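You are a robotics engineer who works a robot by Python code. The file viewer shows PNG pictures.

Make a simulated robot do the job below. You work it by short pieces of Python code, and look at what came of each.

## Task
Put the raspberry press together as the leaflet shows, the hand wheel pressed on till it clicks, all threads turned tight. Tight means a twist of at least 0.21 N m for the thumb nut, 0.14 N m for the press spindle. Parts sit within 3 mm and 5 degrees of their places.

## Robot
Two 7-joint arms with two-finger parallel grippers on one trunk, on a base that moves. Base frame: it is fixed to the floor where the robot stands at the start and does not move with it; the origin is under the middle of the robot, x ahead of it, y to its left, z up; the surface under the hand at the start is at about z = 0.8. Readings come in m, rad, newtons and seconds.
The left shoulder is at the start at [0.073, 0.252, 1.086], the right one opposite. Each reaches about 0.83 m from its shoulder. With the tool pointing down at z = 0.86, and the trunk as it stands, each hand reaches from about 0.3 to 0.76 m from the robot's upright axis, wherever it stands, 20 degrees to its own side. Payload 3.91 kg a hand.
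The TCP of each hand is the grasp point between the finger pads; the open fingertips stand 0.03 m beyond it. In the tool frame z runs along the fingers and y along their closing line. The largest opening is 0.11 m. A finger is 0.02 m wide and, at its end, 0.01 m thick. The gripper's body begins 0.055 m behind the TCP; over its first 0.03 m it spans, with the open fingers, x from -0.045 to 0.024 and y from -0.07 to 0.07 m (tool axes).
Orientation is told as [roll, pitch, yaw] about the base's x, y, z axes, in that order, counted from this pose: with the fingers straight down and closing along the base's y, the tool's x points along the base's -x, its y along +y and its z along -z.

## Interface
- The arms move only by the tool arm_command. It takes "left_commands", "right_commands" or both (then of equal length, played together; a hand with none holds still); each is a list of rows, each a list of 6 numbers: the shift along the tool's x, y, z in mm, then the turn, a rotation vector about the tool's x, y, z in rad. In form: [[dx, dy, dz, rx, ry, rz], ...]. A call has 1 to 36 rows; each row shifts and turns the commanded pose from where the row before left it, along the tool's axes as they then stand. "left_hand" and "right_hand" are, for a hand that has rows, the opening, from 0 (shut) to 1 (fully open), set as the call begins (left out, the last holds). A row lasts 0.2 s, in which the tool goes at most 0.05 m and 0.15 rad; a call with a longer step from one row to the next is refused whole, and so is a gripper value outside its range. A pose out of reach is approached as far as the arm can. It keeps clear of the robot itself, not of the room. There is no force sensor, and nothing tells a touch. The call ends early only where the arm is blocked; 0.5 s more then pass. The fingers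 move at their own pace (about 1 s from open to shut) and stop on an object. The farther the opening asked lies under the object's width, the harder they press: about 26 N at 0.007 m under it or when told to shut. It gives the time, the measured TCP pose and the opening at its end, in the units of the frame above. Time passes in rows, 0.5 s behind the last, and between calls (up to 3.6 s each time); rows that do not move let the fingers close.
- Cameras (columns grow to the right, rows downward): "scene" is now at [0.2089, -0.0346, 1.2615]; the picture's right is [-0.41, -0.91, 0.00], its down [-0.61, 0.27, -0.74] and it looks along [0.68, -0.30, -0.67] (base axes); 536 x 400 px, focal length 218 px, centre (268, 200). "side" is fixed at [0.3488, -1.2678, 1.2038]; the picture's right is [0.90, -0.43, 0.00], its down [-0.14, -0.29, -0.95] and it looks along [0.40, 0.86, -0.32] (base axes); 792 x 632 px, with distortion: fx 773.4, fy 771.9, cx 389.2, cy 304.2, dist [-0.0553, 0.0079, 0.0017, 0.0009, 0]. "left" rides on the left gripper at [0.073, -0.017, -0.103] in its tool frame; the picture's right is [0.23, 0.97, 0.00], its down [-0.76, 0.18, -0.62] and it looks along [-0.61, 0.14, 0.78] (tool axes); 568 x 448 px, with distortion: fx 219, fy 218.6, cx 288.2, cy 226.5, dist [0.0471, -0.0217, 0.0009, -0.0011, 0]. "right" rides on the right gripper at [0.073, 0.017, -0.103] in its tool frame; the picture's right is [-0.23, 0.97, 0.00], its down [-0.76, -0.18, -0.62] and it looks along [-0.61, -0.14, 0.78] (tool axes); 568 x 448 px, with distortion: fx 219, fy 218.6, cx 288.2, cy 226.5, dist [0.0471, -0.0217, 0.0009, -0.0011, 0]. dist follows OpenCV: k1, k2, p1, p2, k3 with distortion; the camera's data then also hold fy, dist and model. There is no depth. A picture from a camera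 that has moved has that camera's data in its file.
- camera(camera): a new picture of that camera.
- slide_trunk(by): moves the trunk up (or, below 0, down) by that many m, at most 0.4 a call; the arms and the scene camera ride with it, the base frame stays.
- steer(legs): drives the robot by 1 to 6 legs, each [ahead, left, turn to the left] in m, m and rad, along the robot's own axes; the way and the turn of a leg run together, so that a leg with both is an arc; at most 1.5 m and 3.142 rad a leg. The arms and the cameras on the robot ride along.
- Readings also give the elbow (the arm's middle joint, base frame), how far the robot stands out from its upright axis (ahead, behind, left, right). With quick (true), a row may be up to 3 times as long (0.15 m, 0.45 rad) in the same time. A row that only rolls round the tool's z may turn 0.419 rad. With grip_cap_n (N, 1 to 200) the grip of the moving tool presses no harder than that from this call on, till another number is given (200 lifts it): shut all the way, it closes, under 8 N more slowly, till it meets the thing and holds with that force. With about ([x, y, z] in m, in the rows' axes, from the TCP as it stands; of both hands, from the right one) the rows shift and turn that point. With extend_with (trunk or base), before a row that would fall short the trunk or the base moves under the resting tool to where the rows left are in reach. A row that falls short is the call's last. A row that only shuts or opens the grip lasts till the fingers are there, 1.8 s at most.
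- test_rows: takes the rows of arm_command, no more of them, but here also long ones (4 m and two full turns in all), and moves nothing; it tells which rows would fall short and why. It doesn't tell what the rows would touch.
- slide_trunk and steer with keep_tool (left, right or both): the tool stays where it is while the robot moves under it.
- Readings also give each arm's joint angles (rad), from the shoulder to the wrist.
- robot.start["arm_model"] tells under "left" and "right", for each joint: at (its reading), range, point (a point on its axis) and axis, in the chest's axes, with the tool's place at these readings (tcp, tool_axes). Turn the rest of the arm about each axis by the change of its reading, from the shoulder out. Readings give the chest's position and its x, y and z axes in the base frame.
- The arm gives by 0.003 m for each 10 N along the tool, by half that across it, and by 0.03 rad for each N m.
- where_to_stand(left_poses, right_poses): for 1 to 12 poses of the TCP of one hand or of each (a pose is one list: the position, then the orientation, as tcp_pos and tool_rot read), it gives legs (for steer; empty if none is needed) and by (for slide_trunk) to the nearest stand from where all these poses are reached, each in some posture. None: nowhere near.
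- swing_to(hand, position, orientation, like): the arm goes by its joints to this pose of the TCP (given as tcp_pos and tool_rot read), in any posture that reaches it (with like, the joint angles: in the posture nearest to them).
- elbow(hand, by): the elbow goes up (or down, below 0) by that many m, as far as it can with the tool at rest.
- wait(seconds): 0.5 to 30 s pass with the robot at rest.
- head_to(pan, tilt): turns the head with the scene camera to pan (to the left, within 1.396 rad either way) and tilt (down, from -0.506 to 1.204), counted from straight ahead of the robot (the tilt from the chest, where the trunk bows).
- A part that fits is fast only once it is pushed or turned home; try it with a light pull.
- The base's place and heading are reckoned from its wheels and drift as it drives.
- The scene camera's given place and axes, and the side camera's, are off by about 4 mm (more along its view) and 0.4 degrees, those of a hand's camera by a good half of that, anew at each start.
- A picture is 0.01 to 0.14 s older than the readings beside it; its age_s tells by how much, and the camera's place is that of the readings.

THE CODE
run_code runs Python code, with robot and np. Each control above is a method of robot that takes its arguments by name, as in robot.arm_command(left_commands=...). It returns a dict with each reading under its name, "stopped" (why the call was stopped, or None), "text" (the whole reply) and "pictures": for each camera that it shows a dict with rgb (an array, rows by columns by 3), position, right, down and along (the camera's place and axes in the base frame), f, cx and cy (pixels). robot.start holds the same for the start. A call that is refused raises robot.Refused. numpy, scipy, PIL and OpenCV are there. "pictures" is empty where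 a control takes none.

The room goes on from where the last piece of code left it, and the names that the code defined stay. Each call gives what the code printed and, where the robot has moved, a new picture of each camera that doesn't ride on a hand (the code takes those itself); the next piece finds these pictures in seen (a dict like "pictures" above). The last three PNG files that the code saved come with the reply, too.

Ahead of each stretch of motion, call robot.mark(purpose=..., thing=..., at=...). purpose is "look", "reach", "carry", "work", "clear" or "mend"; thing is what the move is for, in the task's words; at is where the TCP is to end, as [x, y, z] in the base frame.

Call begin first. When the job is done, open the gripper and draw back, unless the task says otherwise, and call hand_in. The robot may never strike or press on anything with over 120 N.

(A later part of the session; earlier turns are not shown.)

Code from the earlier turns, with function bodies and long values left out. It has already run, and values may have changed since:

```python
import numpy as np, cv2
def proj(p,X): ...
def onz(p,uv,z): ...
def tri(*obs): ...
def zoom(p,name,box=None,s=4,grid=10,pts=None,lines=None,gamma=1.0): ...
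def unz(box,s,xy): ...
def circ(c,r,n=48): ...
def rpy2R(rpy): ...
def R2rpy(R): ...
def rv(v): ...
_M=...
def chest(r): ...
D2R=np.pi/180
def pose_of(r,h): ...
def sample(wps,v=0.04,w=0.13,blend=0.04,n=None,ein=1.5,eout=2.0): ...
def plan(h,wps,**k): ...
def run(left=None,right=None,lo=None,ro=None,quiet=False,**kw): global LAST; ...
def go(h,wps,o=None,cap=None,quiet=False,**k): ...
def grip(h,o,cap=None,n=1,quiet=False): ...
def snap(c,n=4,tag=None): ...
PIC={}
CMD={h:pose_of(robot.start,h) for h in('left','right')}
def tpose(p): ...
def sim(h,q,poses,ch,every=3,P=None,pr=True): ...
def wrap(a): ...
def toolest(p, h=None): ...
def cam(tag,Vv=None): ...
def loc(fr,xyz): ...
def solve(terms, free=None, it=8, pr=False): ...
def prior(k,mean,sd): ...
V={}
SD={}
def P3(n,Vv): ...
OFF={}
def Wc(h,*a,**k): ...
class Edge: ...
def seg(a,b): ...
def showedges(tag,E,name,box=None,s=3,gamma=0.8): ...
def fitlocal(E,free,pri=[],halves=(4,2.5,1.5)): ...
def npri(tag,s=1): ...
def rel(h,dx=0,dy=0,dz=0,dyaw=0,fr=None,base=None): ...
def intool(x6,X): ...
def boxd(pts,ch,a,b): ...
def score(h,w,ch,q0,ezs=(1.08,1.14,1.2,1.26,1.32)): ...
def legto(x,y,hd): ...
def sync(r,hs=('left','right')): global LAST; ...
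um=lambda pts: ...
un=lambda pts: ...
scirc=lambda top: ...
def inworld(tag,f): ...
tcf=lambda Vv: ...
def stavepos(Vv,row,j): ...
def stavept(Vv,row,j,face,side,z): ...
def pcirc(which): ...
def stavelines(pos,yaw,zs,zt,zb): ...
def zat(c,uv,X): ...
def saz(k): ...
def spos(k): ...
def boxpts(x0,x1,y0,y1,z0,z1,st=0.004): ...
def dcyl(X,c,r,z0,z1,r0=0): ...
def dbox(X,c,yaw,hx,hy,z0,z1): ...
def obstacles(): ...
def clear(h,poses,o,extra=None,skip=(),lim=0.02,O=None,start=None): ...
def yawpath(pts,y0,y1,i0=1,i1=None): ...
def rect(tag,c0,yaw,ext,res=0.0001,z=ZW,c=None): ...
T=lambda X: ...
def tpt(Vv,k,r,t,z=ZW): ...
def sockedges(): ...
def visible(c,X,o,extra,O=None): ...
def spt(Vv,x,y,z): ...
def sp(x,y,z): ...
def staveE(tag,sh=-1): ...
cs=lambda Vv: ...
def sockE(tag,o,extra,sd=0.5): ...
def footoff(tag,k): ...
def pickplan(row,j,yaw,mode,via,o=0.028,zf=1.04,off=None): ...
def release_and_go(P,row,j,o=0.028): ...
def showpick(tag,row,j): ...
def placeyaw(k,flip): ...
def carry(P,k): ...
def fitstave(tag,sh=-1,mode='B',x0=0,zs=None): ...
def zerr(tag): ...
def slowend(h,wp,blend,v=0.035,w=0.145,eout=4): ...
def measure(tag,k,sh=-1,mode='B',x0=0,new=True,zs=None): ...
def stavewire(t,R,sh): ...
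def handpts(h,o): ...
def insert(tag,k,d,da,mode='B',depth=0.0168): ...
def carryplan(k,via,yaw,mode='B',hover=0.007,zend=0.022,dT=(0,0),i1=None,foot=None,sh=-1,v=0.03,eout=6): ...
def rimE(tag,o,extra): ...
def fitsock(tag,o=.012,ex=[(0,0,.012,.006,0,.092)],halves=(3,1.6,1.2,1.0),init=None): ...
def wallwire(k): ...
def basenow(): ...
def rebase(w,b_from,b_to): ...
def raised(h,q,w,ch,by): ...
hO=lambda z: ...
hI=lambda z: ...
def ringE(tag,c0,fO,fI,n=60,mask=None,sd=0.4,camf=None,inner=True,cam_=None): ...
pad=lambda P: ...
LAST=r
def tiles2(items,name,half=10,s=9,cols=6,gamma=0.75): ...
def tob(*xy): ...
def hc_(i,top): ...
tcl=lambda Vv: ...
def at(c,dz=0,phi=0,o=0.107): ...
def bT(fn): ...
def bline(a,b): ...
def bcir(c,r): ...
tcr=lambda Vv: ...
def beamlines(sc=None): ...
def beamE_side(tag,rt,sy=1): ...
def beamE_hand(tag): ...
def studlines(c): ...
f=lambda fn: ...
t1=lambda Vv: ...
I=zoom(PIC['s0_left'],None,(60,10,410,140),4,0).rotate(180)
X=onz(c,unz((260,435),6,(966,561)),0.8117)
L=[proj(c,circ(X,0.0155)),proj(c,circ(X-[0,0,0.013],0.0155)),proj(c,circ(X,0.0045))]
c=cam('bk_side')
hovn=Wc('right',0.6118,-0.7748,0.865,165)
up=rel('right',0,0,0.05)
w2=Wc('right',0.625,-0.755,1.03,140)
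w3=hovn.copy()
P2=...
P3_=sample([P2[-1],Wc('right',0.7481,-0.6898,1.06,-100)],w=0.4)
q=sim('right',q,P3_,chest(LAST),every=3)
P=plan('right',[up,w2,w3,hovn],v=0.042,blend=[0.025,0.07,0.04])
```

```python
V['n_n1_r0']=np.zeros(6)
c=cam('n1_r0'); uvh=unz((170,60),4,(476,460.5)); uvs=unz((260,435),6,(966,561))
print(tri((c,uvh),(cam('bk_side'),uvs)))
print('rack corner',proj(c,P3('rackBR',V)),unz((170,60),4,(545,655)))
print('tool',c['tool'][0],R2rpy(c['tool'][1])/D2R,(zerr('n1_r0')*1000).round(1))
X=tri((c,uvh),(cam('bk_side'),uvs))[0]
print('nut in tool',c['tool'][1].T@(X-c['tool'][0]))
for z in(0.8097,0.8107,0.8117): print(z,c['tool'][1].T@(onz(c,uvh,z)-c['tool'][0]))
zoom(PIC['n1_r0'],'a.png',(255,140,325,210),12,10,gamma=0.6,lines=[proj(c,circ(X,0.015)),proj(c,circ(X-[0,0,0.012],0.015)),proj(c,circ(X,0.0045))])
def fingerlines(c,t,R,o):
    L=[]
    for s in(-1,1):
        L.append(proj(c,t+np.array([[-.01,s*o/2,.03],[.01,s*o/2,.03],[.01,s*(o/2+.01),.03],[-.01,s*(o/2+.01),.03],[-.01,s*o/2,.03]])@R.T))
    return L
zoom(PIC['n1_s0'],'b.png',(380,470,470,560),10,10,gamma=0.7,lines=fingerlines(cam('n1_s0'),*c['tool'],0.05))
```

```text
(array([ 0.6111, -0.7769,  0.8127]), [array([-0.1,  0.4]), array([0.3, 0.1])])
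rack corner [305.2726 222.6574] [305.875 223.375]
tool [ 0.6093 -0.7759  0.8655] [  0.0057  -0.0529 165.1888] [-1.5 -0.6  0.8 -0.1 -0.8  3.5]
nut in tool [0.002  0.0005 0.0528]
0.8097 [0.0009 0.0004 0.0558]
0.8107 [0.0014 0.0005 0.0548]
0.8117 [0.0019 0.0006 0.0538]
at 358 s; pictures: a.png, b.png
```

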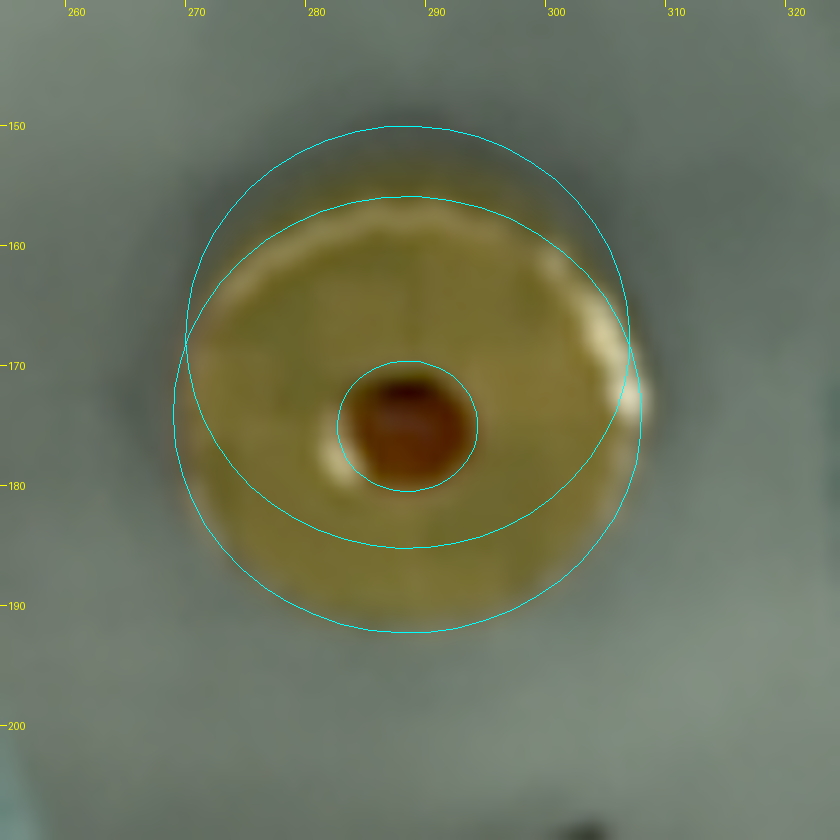

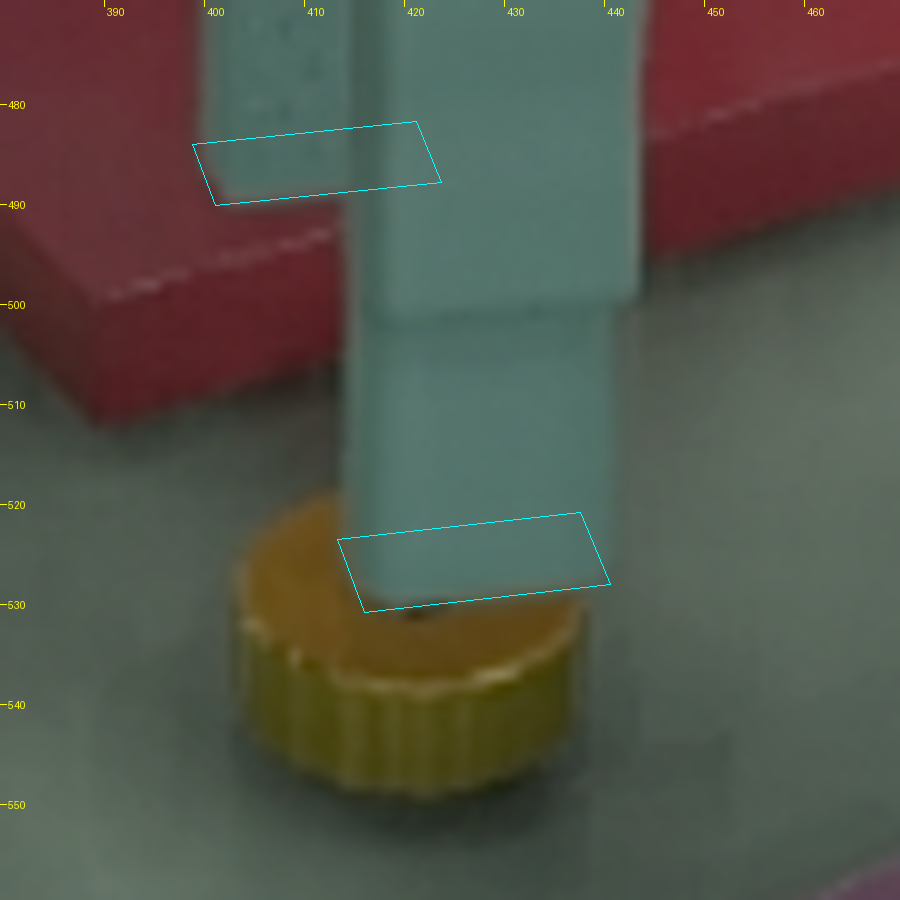

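```python
def trel(h,tx=0,ty=0,dz=0,dyaw=0,base=None):
    p=(CMD[h] if base is None else base).copy(); R=rpy2R([0,0,p[5]]); p[:3]+=R@np.array([tx,ty,0]); p[2]+=dz; p[5]+=dyaw*D2R; return p
g=trel('right',0.0016,0.0004,-0.0335)
robot.mark(purpose='reach',thing='thumb nut',at=[float(x) for x in g[:3]])
go('right',[g],o=0.042,v=0.016)
grip('right',0.0,cap=200)
snap('right',tag='n1_r1');snap('side',tag='n1_s1')
print((zerr('n1_r1')*1000).round(1))
zoom(PIC['n1_r1'],'a.png',(235,150,345,260),8,10,gamma=0.6)
zoom(PIC['n1_s1'],'b.png',(380,490,470,580),10,10,gamma=0.6)
```

```text
right tcp [ 0.611  -0.7717  0.8313] rpy [  0.    -0.06 164.9 ] err mm [-0.7 -0.3  0.1] mrad [-0. -1.  4.] open 0.0414 q [ 1.92  0.81 -2.16  2.1   1.25 -1.07 -1.45] elb [0.547, -1.0288, 1.1763]
t 359.4 stopped None base [0.2243, -0.5732, 0.054] chest [0.2537, -0.5693, 1.2006] 0.355
right tcp [ 0.6109 -0.7717  0.8312] rpy [  0.    -0.06 164.9 ] err mm [-0.8 -0.3  0. ] mrad [-0. -1.  4.] open 0.0284 q [ 1.92  0.81 -2.16  2.1   1.25 -1.07 -1.45] elb [0.547, -1.0288, 1.1763]
t 360.2 stopped None base [0.2243, -0.5732, 0.054] chest [0.2537, -0.5694, 1.2006] 0.355
[-1.3 -0.1  0.2  0.1 -0.5  4. ]
at 360 s; pictures: scene, side, a.png, b.png
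```

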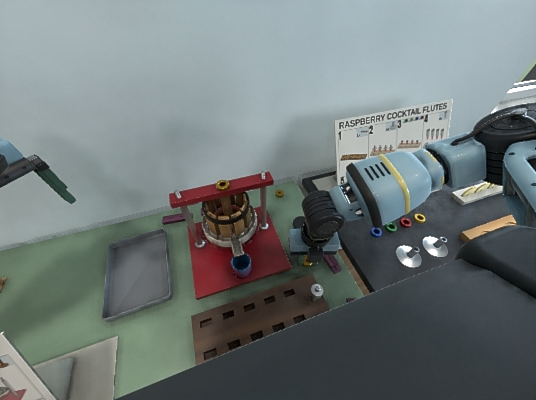

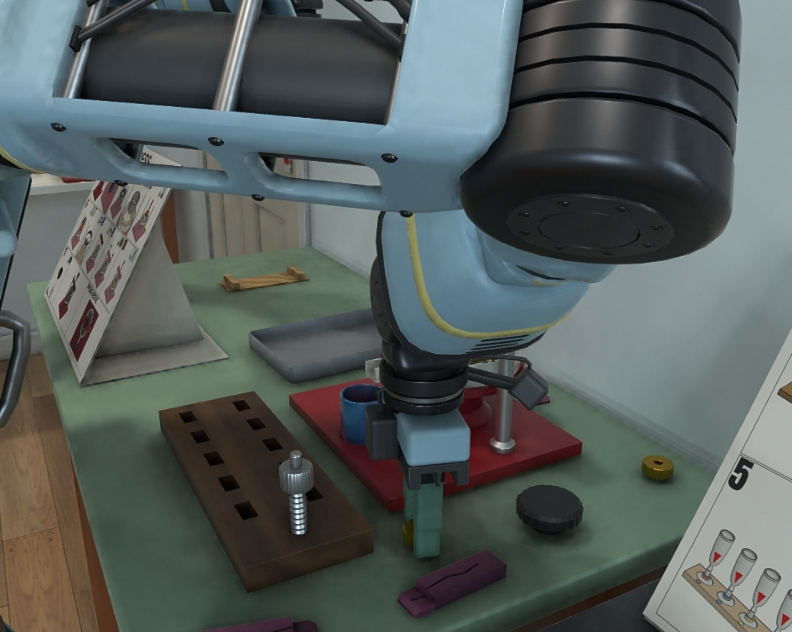

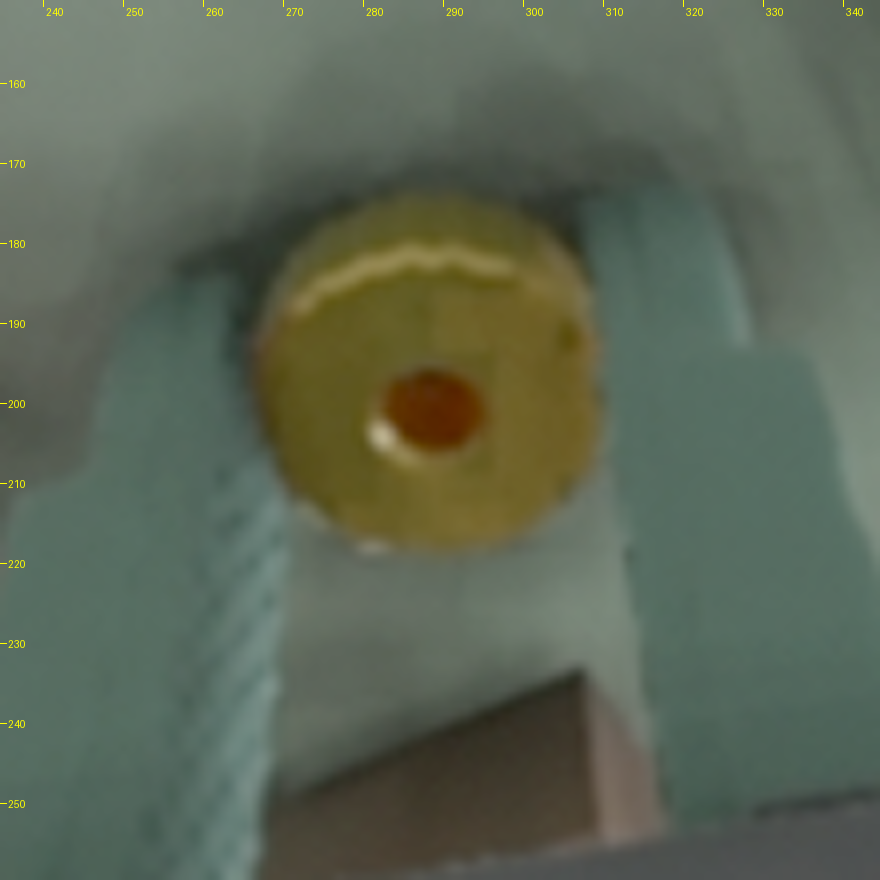

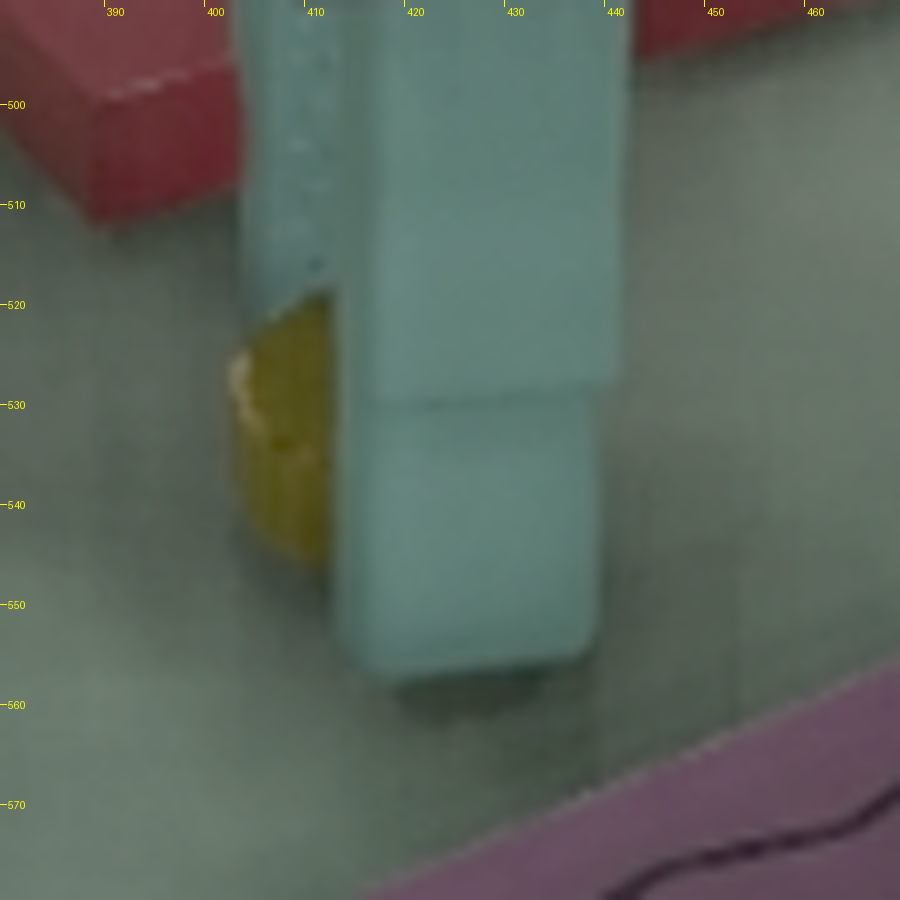

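```python
A24=np.linspace(0,2*np.pi,24,endpoint=False)
def tcir(key,r,dz=0):  # circle in the tool frame round V[key][:3]
    return lambda Vv,t:Vv[key][:3]+np.c_[r(Vv)*np.cos(t),r(Vv)*np.sin(t),0*np.asarray(t)+dz]
V['nutT']=np.array([0.0,0,0.0188,0.0146,0.0043])
def nutE(tag):
    return [Edge(tag,tcir('nutT',lambda Vv:Vv['nutT'][4]),A24,camf=tcr),Edge(tag,tcir('nutT',lambda Vv:Vv['nutT'][3]),np.linspace(2.2,4.1,10),camf=tcr)]
En=nutE('n1_r1')
fitlocal(En,['nutT'],[prior('nutT',[0,0,0.0188,0.0146,0.0043],[.003,.001,.0004,.0003,.001])],halves=(3,2,1.5)); print((V['nutT']*1000).round(2),(SD['nutT']*1000).round(2))
showedges('n1_r1',En,'a.png',(255,165,325,230),12)
# stud against the beam in bj_right
V['stT2']=np.array([0.075,0,V['beamT'][2]-0.0184,0.0033])
Eq=[Edge('bj_right',tcir('stT2',lambda Vv:Vv['stT2'][3]),A24,camf=tcr)]
fitlocal(Eq,['stT2'],[prior('stT2',V['stT2'].copy(),[.003,.003,.0004,.001])],halves=(3,2,1.5)); print((V['stT2']*1000).round(2),'hole',intool(V['beamT'],[-V['bd2'][3],0,0])*1000)
showedges('bj_right',Eq,'b.png',(220,30,280,90),14)
# beam in the world from the side picture taken after letting go
V['beamW']=np.array([0.7435,-0.5953,0.0481+np.pi/2,1.0174])
def wl(a,b): 
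    return lambda Vv,t:(lambda d,B:loc(B[:3],np.array(a(d))+np.asarray(t)[:,None]*(np.array(b(d))-np.array(a(d))))+[0,0,B[3]])(Vv['bd2'],Vv['beamW'])
def wc(c,r): return lambda Vv,t:(lambda d,B:loc(B[:3],np.array(c(d))+r(d)*np.c_[np.cos(t),np.sin(t),0*np.asarray(t)])+[0,0,B[3]])(Vv['bd2'],Vv['beamW'])
PFUN_obst=obstacles
nT=V['nutT'].copy()
hv=Wc('right',0.7481,-0.6898,1.0358+0.005+0.0326,222); hv[:2]-= (rpy2R([0,0,hv[5]])@np.r_[nT[:2],0])[:2]
w1=rel('right',0,0,0.12,8); w2=Wc('right',0.675,-0.75,1.105,205); w3=hv.copy(); w3[2]+=0.03
P=plan('right',[w1,w2,w3,hv],v=0.042,blend=[0.06,0.06,0.025])
print(len(P)); q=sim('right',LAST['right_joint angles'],P,chest(LAST),every=2)
def obst2():
    O=obstacles(); O['beam']=lambda X:(lambda Y:np.linalg.norm(np.maximum(np.abs(Y)-[0.1145,0.016,0.008],0),axis=1))((X-np.r_[V['beamW'][:2],1.0094])@rv([0,0,V['beamW'][2]])); return O
clear('right',P,0.029,lim=0.03,O=obst2(),extra={'nut':circ([0,0,0.0326],0.015)})
```

```text
n [24, 10] rms [0.2, 0.23]
[ 0.08  0.3  18.84 14.45  4.03] [0.34 0.22 0.4  0.22 0.19]
n [23] rms [0.5]
[74.86 -0.49 -6.82  3.34] hole [75.0068  0.1442 11.7867]
12
  1 [ 0.612 -0.771  0.881] 168 q [ 2.04  0.85 -2.13  2.18  1.35 -1.15 -1.52] elb [ 0.538 -1.04   1.204] err 0.0 clear 0.473
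  3 [ 0.62  -0.768  0.961] 176 q [ 2.21  0.88 -2.04  2.22  1.56 -1.26 -1.72] elb [ 0.526 -1.047  1.244] err 0.0 clear 0.479
  5 [ 0.645 -0.758  1.033] 190 q [ 2.32  0.85 -1.95  2.12  1.76 -1.38 -2.04] elb [ 0.526 -1.038  1.277] err 0.0 clear 0.494
  7 [ 0.677 -0.74   1.091] 204 q [ 2.38  0.76 -1.86  1.96  1.88 -1.48 -2.37] elb [ 0.537 -1.015  1.299] err 0.0 clear 0.509
  9 [ 0.731 -0.698  1.103] 218 q [ 2.32  0.57 -1.82  1.68  1.9  -1.51 -2.7 ] elb [ 0.57  -0.961  1.301] err 0.0 clear 0.499
  11 [ 0.746 -0.685  1.073] 222 q [ 2.26  0.53 -1.83  1.63  1.85 -1.48 -2.77] elb [ 0.583 -0.946  1.284] err 0.0 clear 0.483
  min clear 0.473 max err 0.0
  clearances mm(row): nut-postR 12(11), tips-postR 13(11), nut-beam 23(11), tips-beam 26(11), nut-rack 30(0)
at 360 s; pictures: a.png, b.png
```

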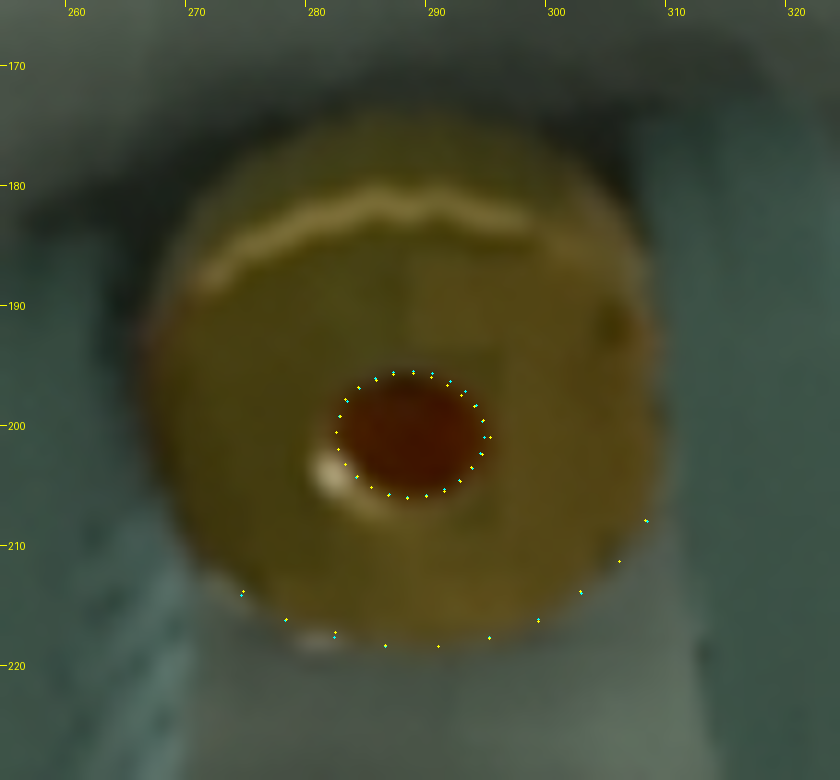

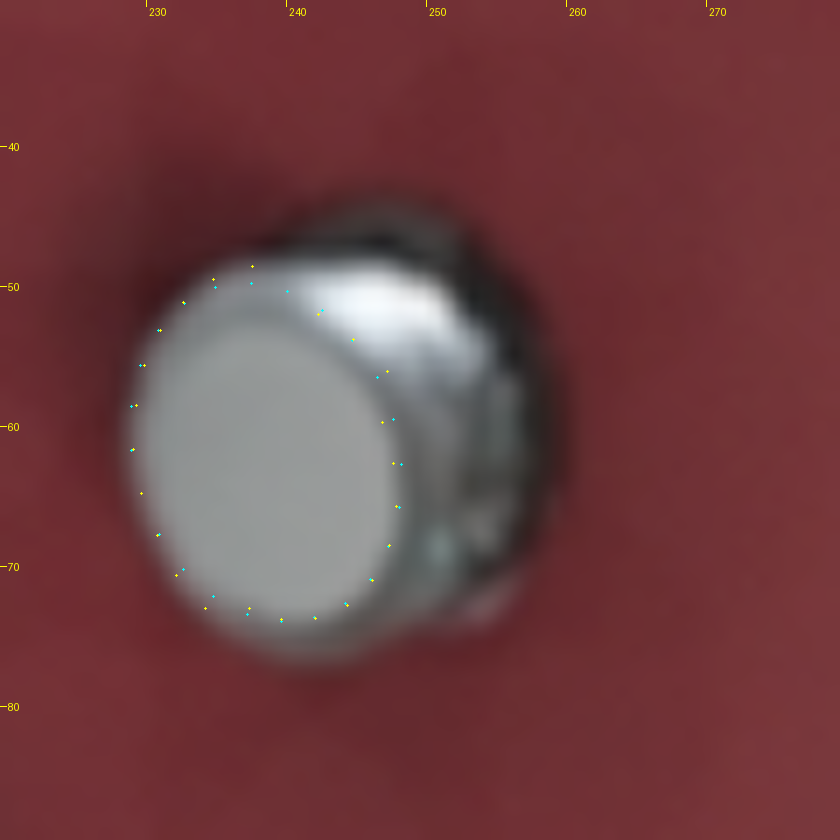

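```python
robot.mark(purpose='carry',thing='thumb nut',at=[float(x) for x in hv[:3]])
r=run(right=P)
snap('right',tag='n1_r2');snap('side',tag='n1_s2');snap('scene',tag='n1_c2')
V['n_n1_r2']=np.zeros(6)
def beamWlines(c):
    t=np.linspace(0,1,20); L=[]
    for sy in(-1,1):
        for z in(0,1): L.append(wl(lambda d:[-d[0],sy*d[1],-z*d[2]],lambda d:[d[0],sy*d[1],-z*d[2]])(V,t))
    for sx in(-1,1):
        for z in(0,1): L.append(wl(lambda d:[sx*d[0],-d[1],-z*d[2]],lambda d:[sx*d[0],d[1],-z*d[2]])(V,t))
    L.append(wc(lambda d:[0,0,d[6]],lambda d:d[5])(V,np.linspace(0,6.29,40)))
    return [proj(c,l) for l in L]
zoom(PIC['n1_r2'],'a.png',(80,0,400,280),4,10,lines=beamWlines(cam('n1_r2')))
zoom(PIC['n1_s2'],'b.png',(470,180,560,290),9,10,gamma=0.7)
print((zerr('n1_r2')*1000).round(1))
```

```text
right tcp [ 0.7459 -0.6851  1.0745] rpy [   0.     -0.23 -138.03] err mm [-0.4  0.3  1.4] mrad [-0. -4.  5.] open 0.0284 q [ 2.26  0.52 -1.82  1.62  1.85 -1.48 -2.77] elb [0.581, -0.9457, 1.2854]
t 363.3 stopped None base [0.2244, -0.5732, 0.054] chest [0.254, -0.5693, 1.2003] 0.356
[   -0.5     0.8     0.6    -0.9    -2.2 -6278.3]
at 363 s; pictures: scene, side, a.png, b.png
```

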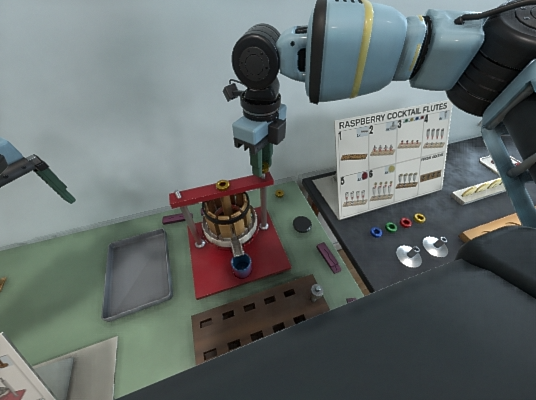

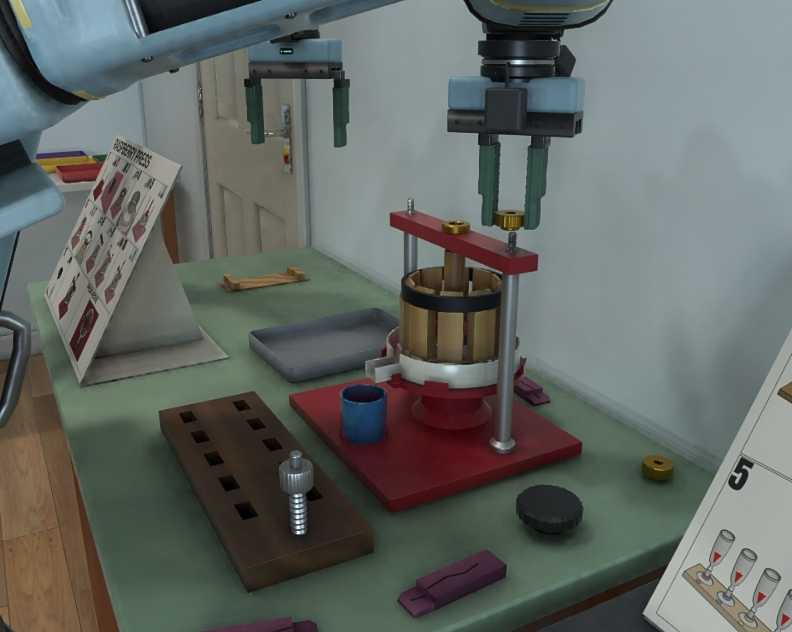

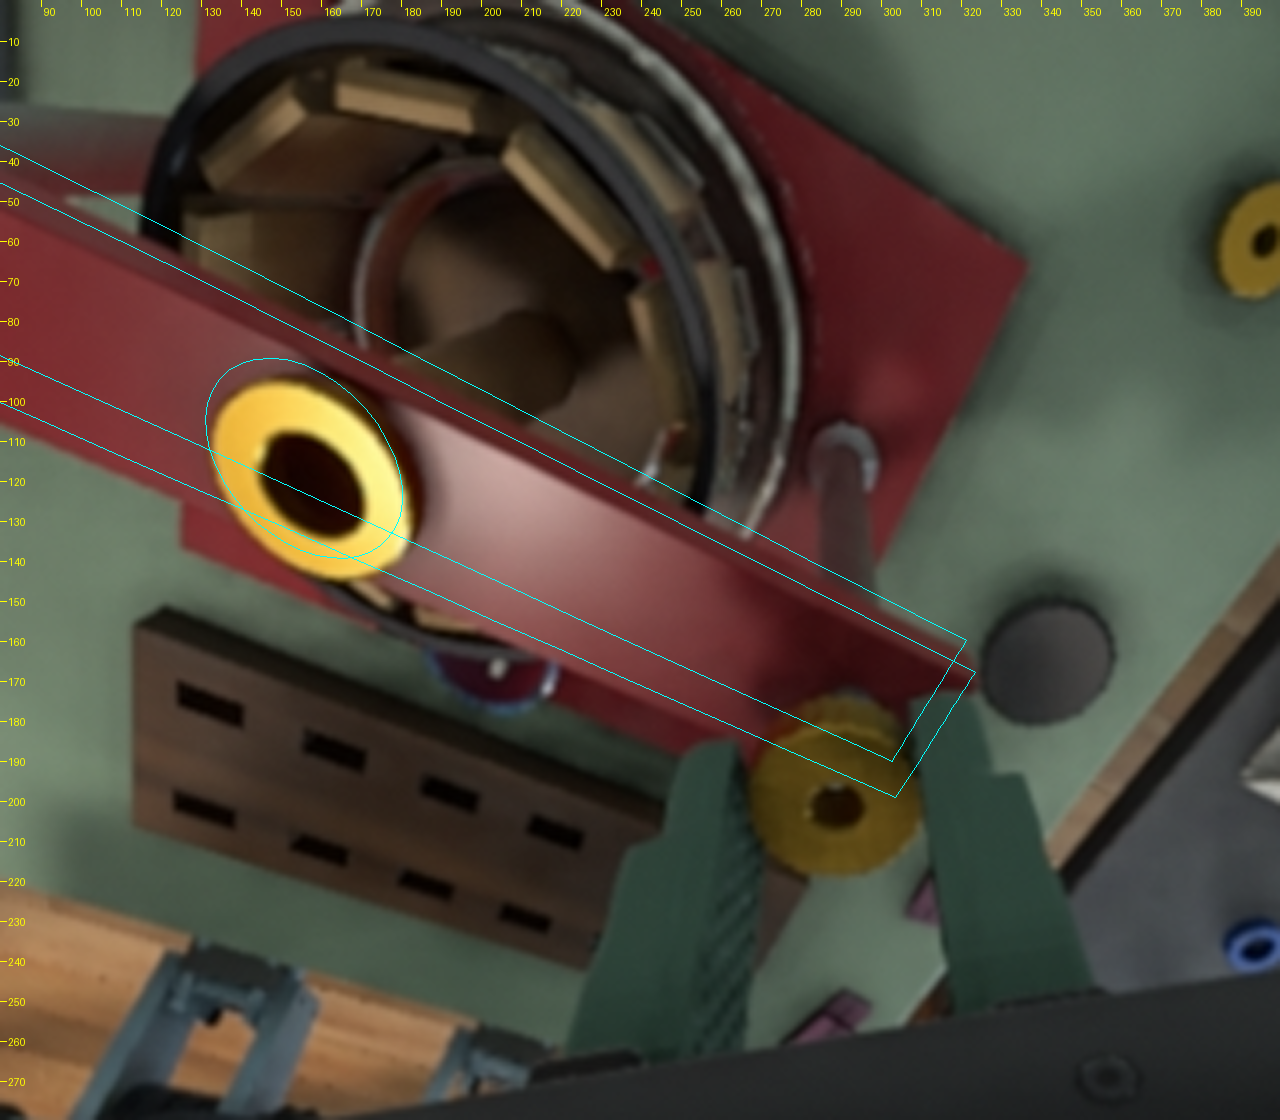

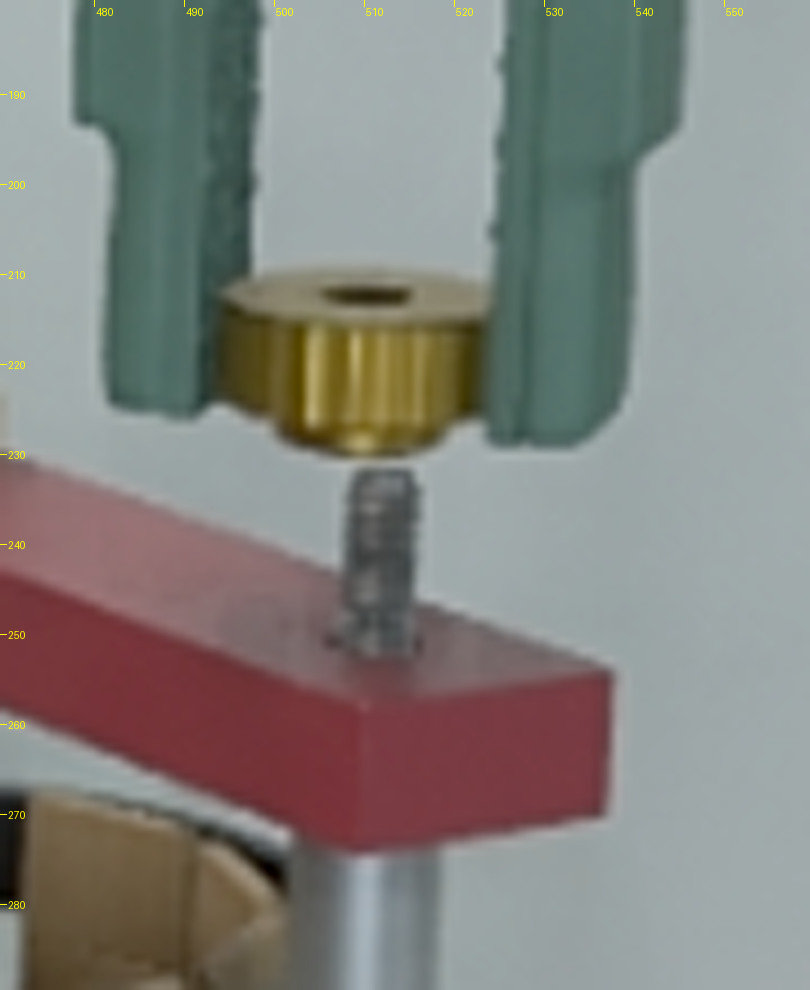

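```python
def zerr(tag):
    p=PIC[tag]; e=toolest(p)-p['cmd'][p['cam']]; e[3:]=wrap(e[3:]); return e
tag='n1_r2'
Ew=[Edge(tag,wl(lambda d:[-d[0],-d[1],0],lambda d:[d[0],-d[1],0]),np.r_[np.linspace(0.2,0.4,6),np.linspace(.6,.7,3)],col=None),
    Edge(tag,wl(lambda d:[-d[0],d[1],0],lambda d:[d[0],d[1],0]),np.r_[np.linspace(0.58,0.7,6)]),
    Edge(tag,wc(lambda d:[0,0,d[6]],lambda d:d[5]),A24),Edge(tag,wc(lambda d:[0,0,d[6]],lambda d:d[7]),A24),
    Edge(tag,seg('baseBR','baseFR'),np.linspace(.03,.3,8)),Edge(tag,seg('baseBR','baseBL'),np.linspace(.03,.3,8))]
c=cam(tag)
for n in['baseBR','nut2','wheel','rackBL','rackFL']: print(n,proj(c,P3(n,V)).round(1))
print(unz((80,0),4,[(1029,265),(1266,241),(1048,662),(134,625),(134,826),(313,484)]))
print(proj(c,[0.7435,-0.5953,1.0254]))
print(c['tool'][0],R2rpy(c['tool'][1]),tpose(PIC[tag]),pose_of(PIC[tag]['state'],'right'))
cs=cam('n1_s2'); print(proj(cs,c['tool'][0]+c['tool'][1]@V['nutT'][:3]),unz((470,180),9,(367,295)),proj(cs,P3('postR',V)),unz((470,180),9,(384,473)))
```

```text
baseBR [337.5  64.6]
nut2 [396.5  59.1]
wheel [341.1 166.8]
rackBL [112.2 154.1]
rackFL [112.  204.5]
[[336.875  65.875]
 [396.125  59.875]
 [341.625 165.125]
 [113.125 155.875]
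 [113.125 206.125]
 [157.875 120.625]]
[156.2296 115.7937]
[ 0.7459 -0.6885  1.0737] [-0.0007 -0.0023 -2.4038] [ 0.7458 -0.6842  1.0729 -0.0013 -0.0005 -2.4098] [ 0.7459 -0.6851  1.0745  0.     -0.004  -2.409 ]
[510.5883 211.8227] [510.3333 212.3333] [512.1231 232.2088] [512.2222 232.1111]
at 363 s; pictures: none, as the robot has not moved
```

```python
def pt(tag,f,uv,sd=0.6): return lambda Vv:(proj(cam(tag,Vv),f(Vv) if callable(f) else P3(f,Vv))-np.array(uv))/sd
def nutW(tag): return lambda Vv:(lambda t,R:t+R@Vv['nutT'][:3])(*cam(tag,Vv)['tool'])
def beamEside(ts):
    return [Edge(ts,wl(lambda d:[-d[0],d[1],-d[2]],lambda d:[d[0],d[1],-d[2]]),np.r_[np.linspace(0.12,0.22,3),np.linspace(.55,.7,4),.96,.98]),
     Edge(ts,wl(lambda d:[-d[0],-d[1],0],lambda d:[d[0],-d[1],0]),np.r_[np.linspace(0.02,0.12,4),np.linspace(.28,.4,4),np.linspace(.65,.9,4)]),
     Edge(ts,wl(lambda d:[-d[0],-d[1],-d[2]],lambda d:[-d[0],-d[1],0]),np.linspace(.2,.8,6)),
     Edge(ts,wl(lambda d:[-d[0],-d[1],-d[2]],lambda d:[-d[0],d[1],-d[2]]),np.linspace(.1,.6,6)),
     Edge(ts,wl(lambda d:[d[0],d[1],-d[2]],lambda d:[d[0],d[1],0]),np.linspace(.2,.8,6))]
Ebs=beamEside('n1_s2')
uvs=unz((80,0),4,[(1029,265),(1266,241),(134,625),(134,826),(313,484)])
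T=[pt(tag,'baseBR',uvs[0]),pt(tag,'nut2',uvs[1],1),pt(tag,'rackBL',uvs[2],1),pt(tag,'rackFL',uvs[3],1),
   pt(tag,lambda Vv:np.r_[Vv['beamW'][:2],Vv['beamW'][3]+Vv['bd2'][6]],uvs[4],0.5),pt('n1_s2',nutW(tag),unz((470,180),9,(367,295)),0.3)]
pb=prior('beamW',[0.7435,-0.5953,0.0481+np.pi/2,1.0174],[.0006,.0006,.005,.0004])
solve(T+[pb,npri(tag,4)],free=['n_'+tag,'beamW']); print((V['n_'+tag]*1000).round(1),V['beamW'])
fitlocal(Ew+Ebs,['n_'+tag,'beamW'],T+[pb,npri(tag,4)],halves=(2,1.5)); print((V['n_'+tag]*1000).round(1),(SD['n_'+tag]*1000).round(1),V['beamW'])
print([t(V).round(1) for t in T])
print('nut - stud',((nutW(tag)(V)-P3('postR',V))*1000).round(2))
zoom(PIC['n1_r2'],'a.png',(80,0,400,280),4,10,lines=beamWlines(cam('n1_r2')))
zoom(PIC['n1_s2'],'b.png',(380,180,560,290),6,10,lines=beamWlines(cam('n1_s2')))
```

```text
[ 1.   1.7 -0.9 -2.7 -0.8 -3.9] [ 0.7431 -0.5954  1.6189  1.0175]
n [9, 6, 24, 24, 8, 8, 9, 12, 6, 6, 6] rms [0.56, 0.15, 0.38, 0.32, 0.46, 0.2, 0.12, 0.51, 0.13, 0.19, 0.02]
[ 1.2  1.9 -0.8 -4.4 -0.  -4.7] [0.4 0.5 0.3 2.1 1.6 1.9] [ 0.7431 -0.5955  1.6197  1.0178]
[array([ 0.7, -0.2]), array([0.1, 0. ]), array([-0.6,  0.4]), array([-0.4,  0.2]), array([-0.3,  1.2]), array([ 0.7, -0.4])]
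nut - stud [-0.73  2.97 18.19]
at 363 s; pictures: a.png, b.png
```

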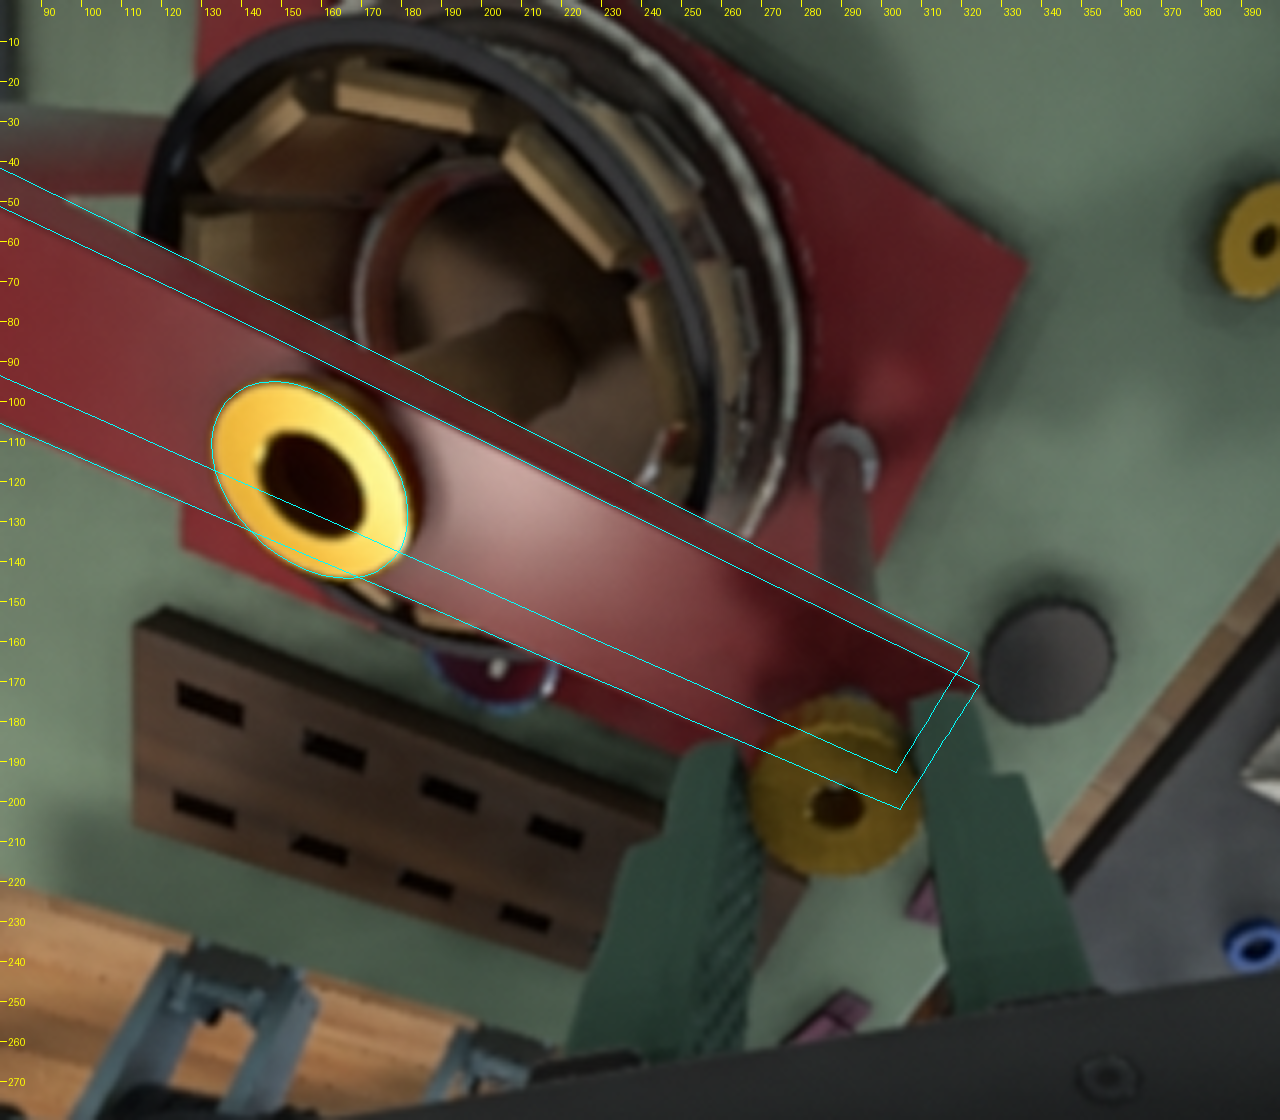

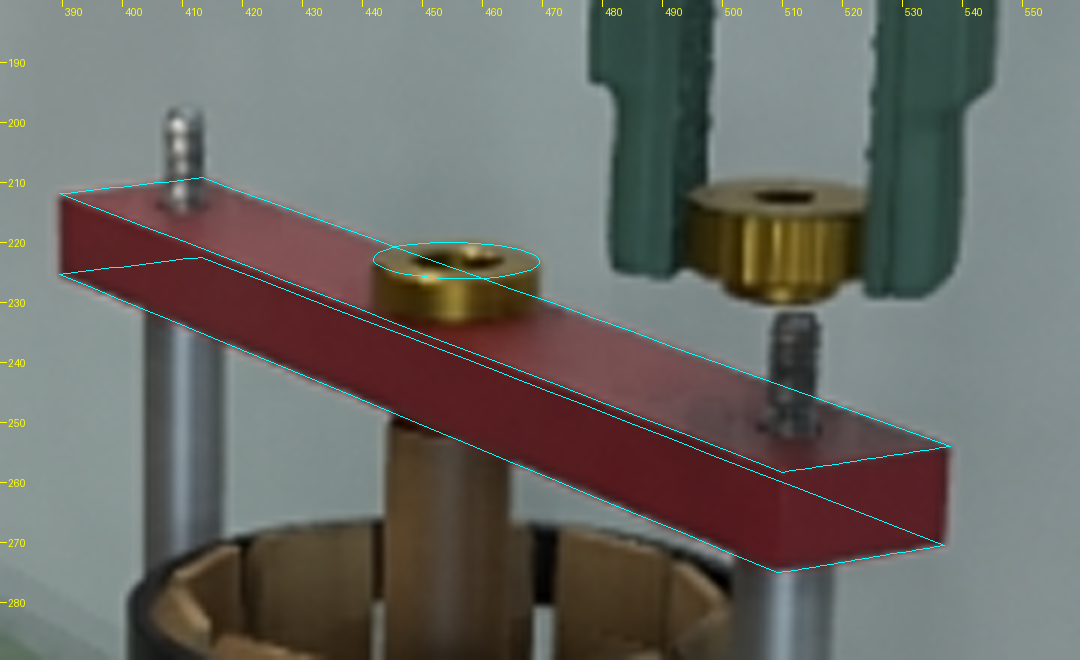

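```python
a=rel('right',0.0008,-0.003,-0.0015); b=rel('right',0.0008,-0.003,-0.0035); c_=rel('right',0.0008,-0.003,-0.0065)
robot.mark(purpose='carry',thing='thumb nut',at=[float(x) for x in c_[:3]])
r=run(right=[a,b,c_])
snap('right',tag='n1_r3');snap('side',tag='n1_s3')
print((zerr('n1_r3')*1000).round(1))
zoom(PIC['n1_r3'],'a.png',(235,140,345,250),8,10,gamma=0.6)
zoom(PIC['n1_s3'],'b.png',(470,180,560,290),9,10,gamma=0.7)
```

```text
right tcp [ 0.7459 -0.6889  1.0715] rpy [  -0.11    0.   -138.14] err mm [-1.2 -0.5  4.9] mrad [-2.  0.  3.] open 0.0284 q [ 2.25  0.53 -1.82  1.63  1.84 -1.48 -2.77] elb [0.5813, -0.9493, 1.2803]
t 364.1 stopped None base [0.2243, -0.5732, 0.054] chest [0.2525, -0.5699, 1.2006] 0.355
[-0.9 -0.1  4.8 -2.6  0.9  4.1]
at 364 s; pictures: scene, side, a.png, b.png
```

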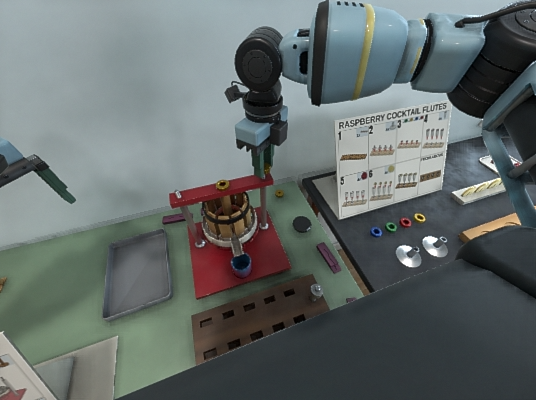

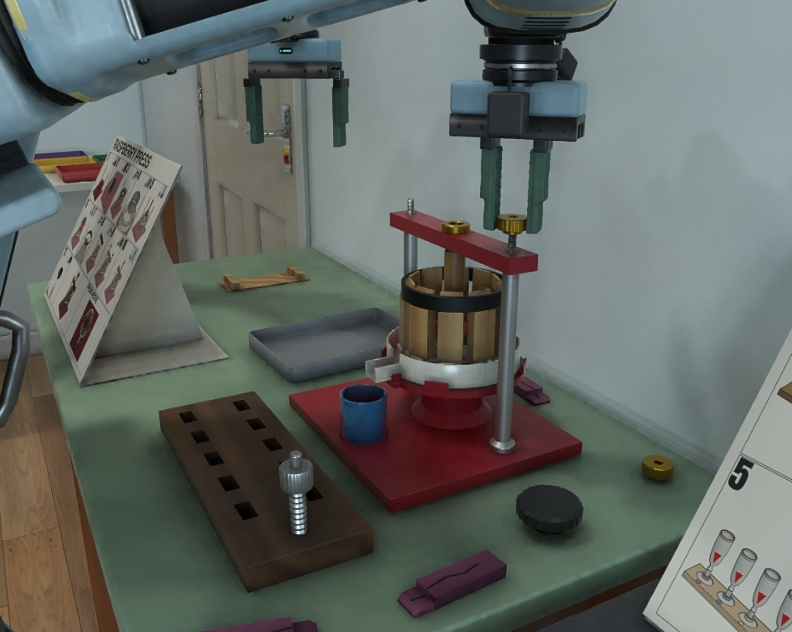

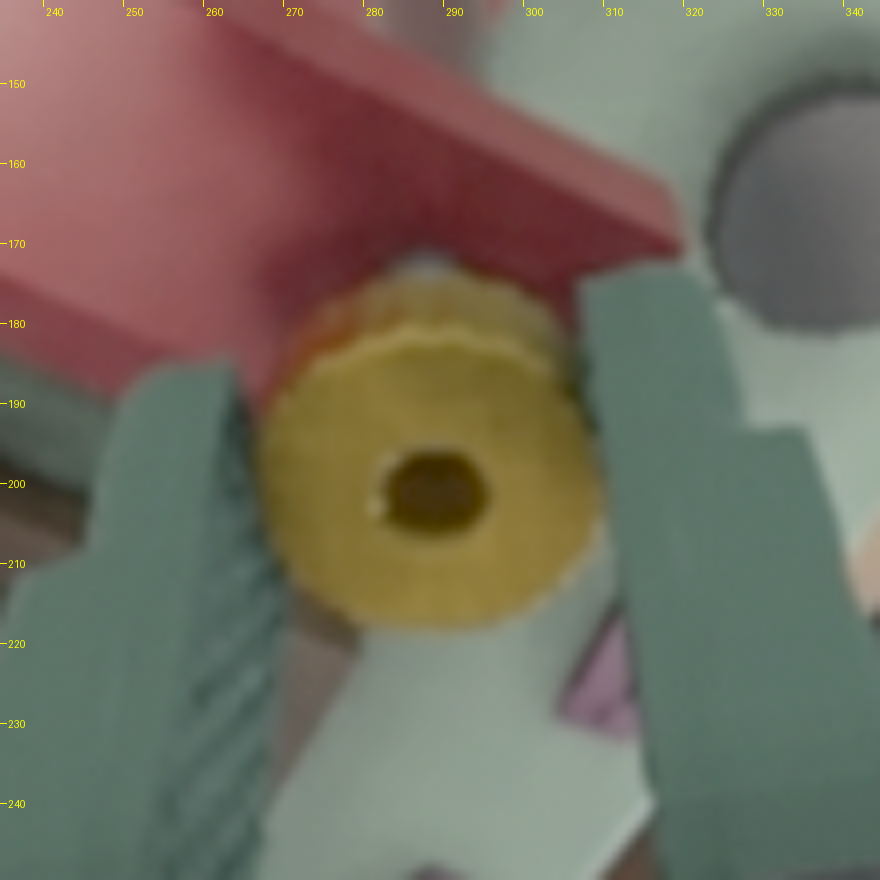

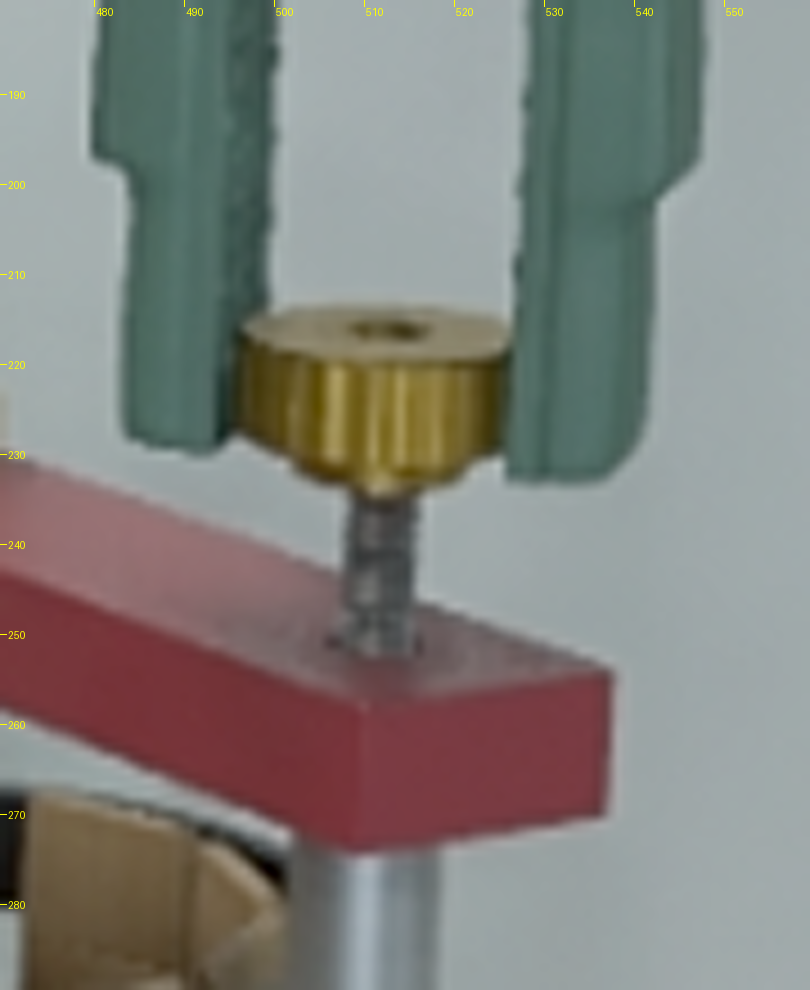

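```python
def fit_at_post(tag,ts,uvnut=None,post='postR',E=None,pr=True):
    V['n_'+tag]=V.get('n_'+tag,np.zeros(6))
    E=E or [Edge(tag,wl(lambda d:[-d[0],-d[1],0],lambda d:[d[0],-d[1],0]),np.r_[np.linspace(0.2,0.4,6),np.linspace(.6,.7,3)],col=None),
    Edge(tag,wl(lambda d:[-d[0],d[1],0],lambda d:[d[0],d[1],0]),np.r_[np.linspace(0.58,0.7,6)]),
    Edge(tag,wc(lambda d:[0,0,d[6]],lambda d:d[5]),A24),Edge(tag,wc(lambda d:[0,0,d[6]],lambda d:d[7]),A24),
    Edge(tag,seg('baseBR','baseFR'),np.linspace(.03,.3,8)),Edge(tag,seg('baseBR','baseBL'),np.linspace(.03,.3,8))]
    T=[pt(ts,nutW(tag),uvnut,0.3)] if uvnut is not None else []
    fitlocal(E,['n_'+tag],T+[npri(tag,4)],halves=(4,2.5,1.5))
    print('n',(V['n_'+tag]*1000).round(1),'nut - stud',((nutW(tag)(V)-P3(post,V))*1000).round(2),'rpy',(R2rpy(cam(tag)['tool'][1])*1000).round(1))
    return E
V['n_n1_r3']=V['n_n1_r2'].copy()
E=fit_at_post('n1_r3','n1_s3',unz((470,180),9,(389,329)))
zoom(PIC['n1_r3'],'a.png',(80,0,400,280),4,10,lines=beamWlines(cam('n1_r3'))+[proj(cam('n1_r3'),circ(np.r_[P3('postR',V)[:2],1.0178],0.0049))])
```

```text
n [9, 5, 24, 24, 8, 8] rms [0.42, 0.21, 0.36, 0.35, 0.5, 0.2]
n [ 0.9  2.  -1.3 -4.  -1.3  0.1] nut - stud [-0.64 -0.81 15.47] rpy [    1.4    -1.  -2404.5]
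at 364 s; pictures: a.png
```

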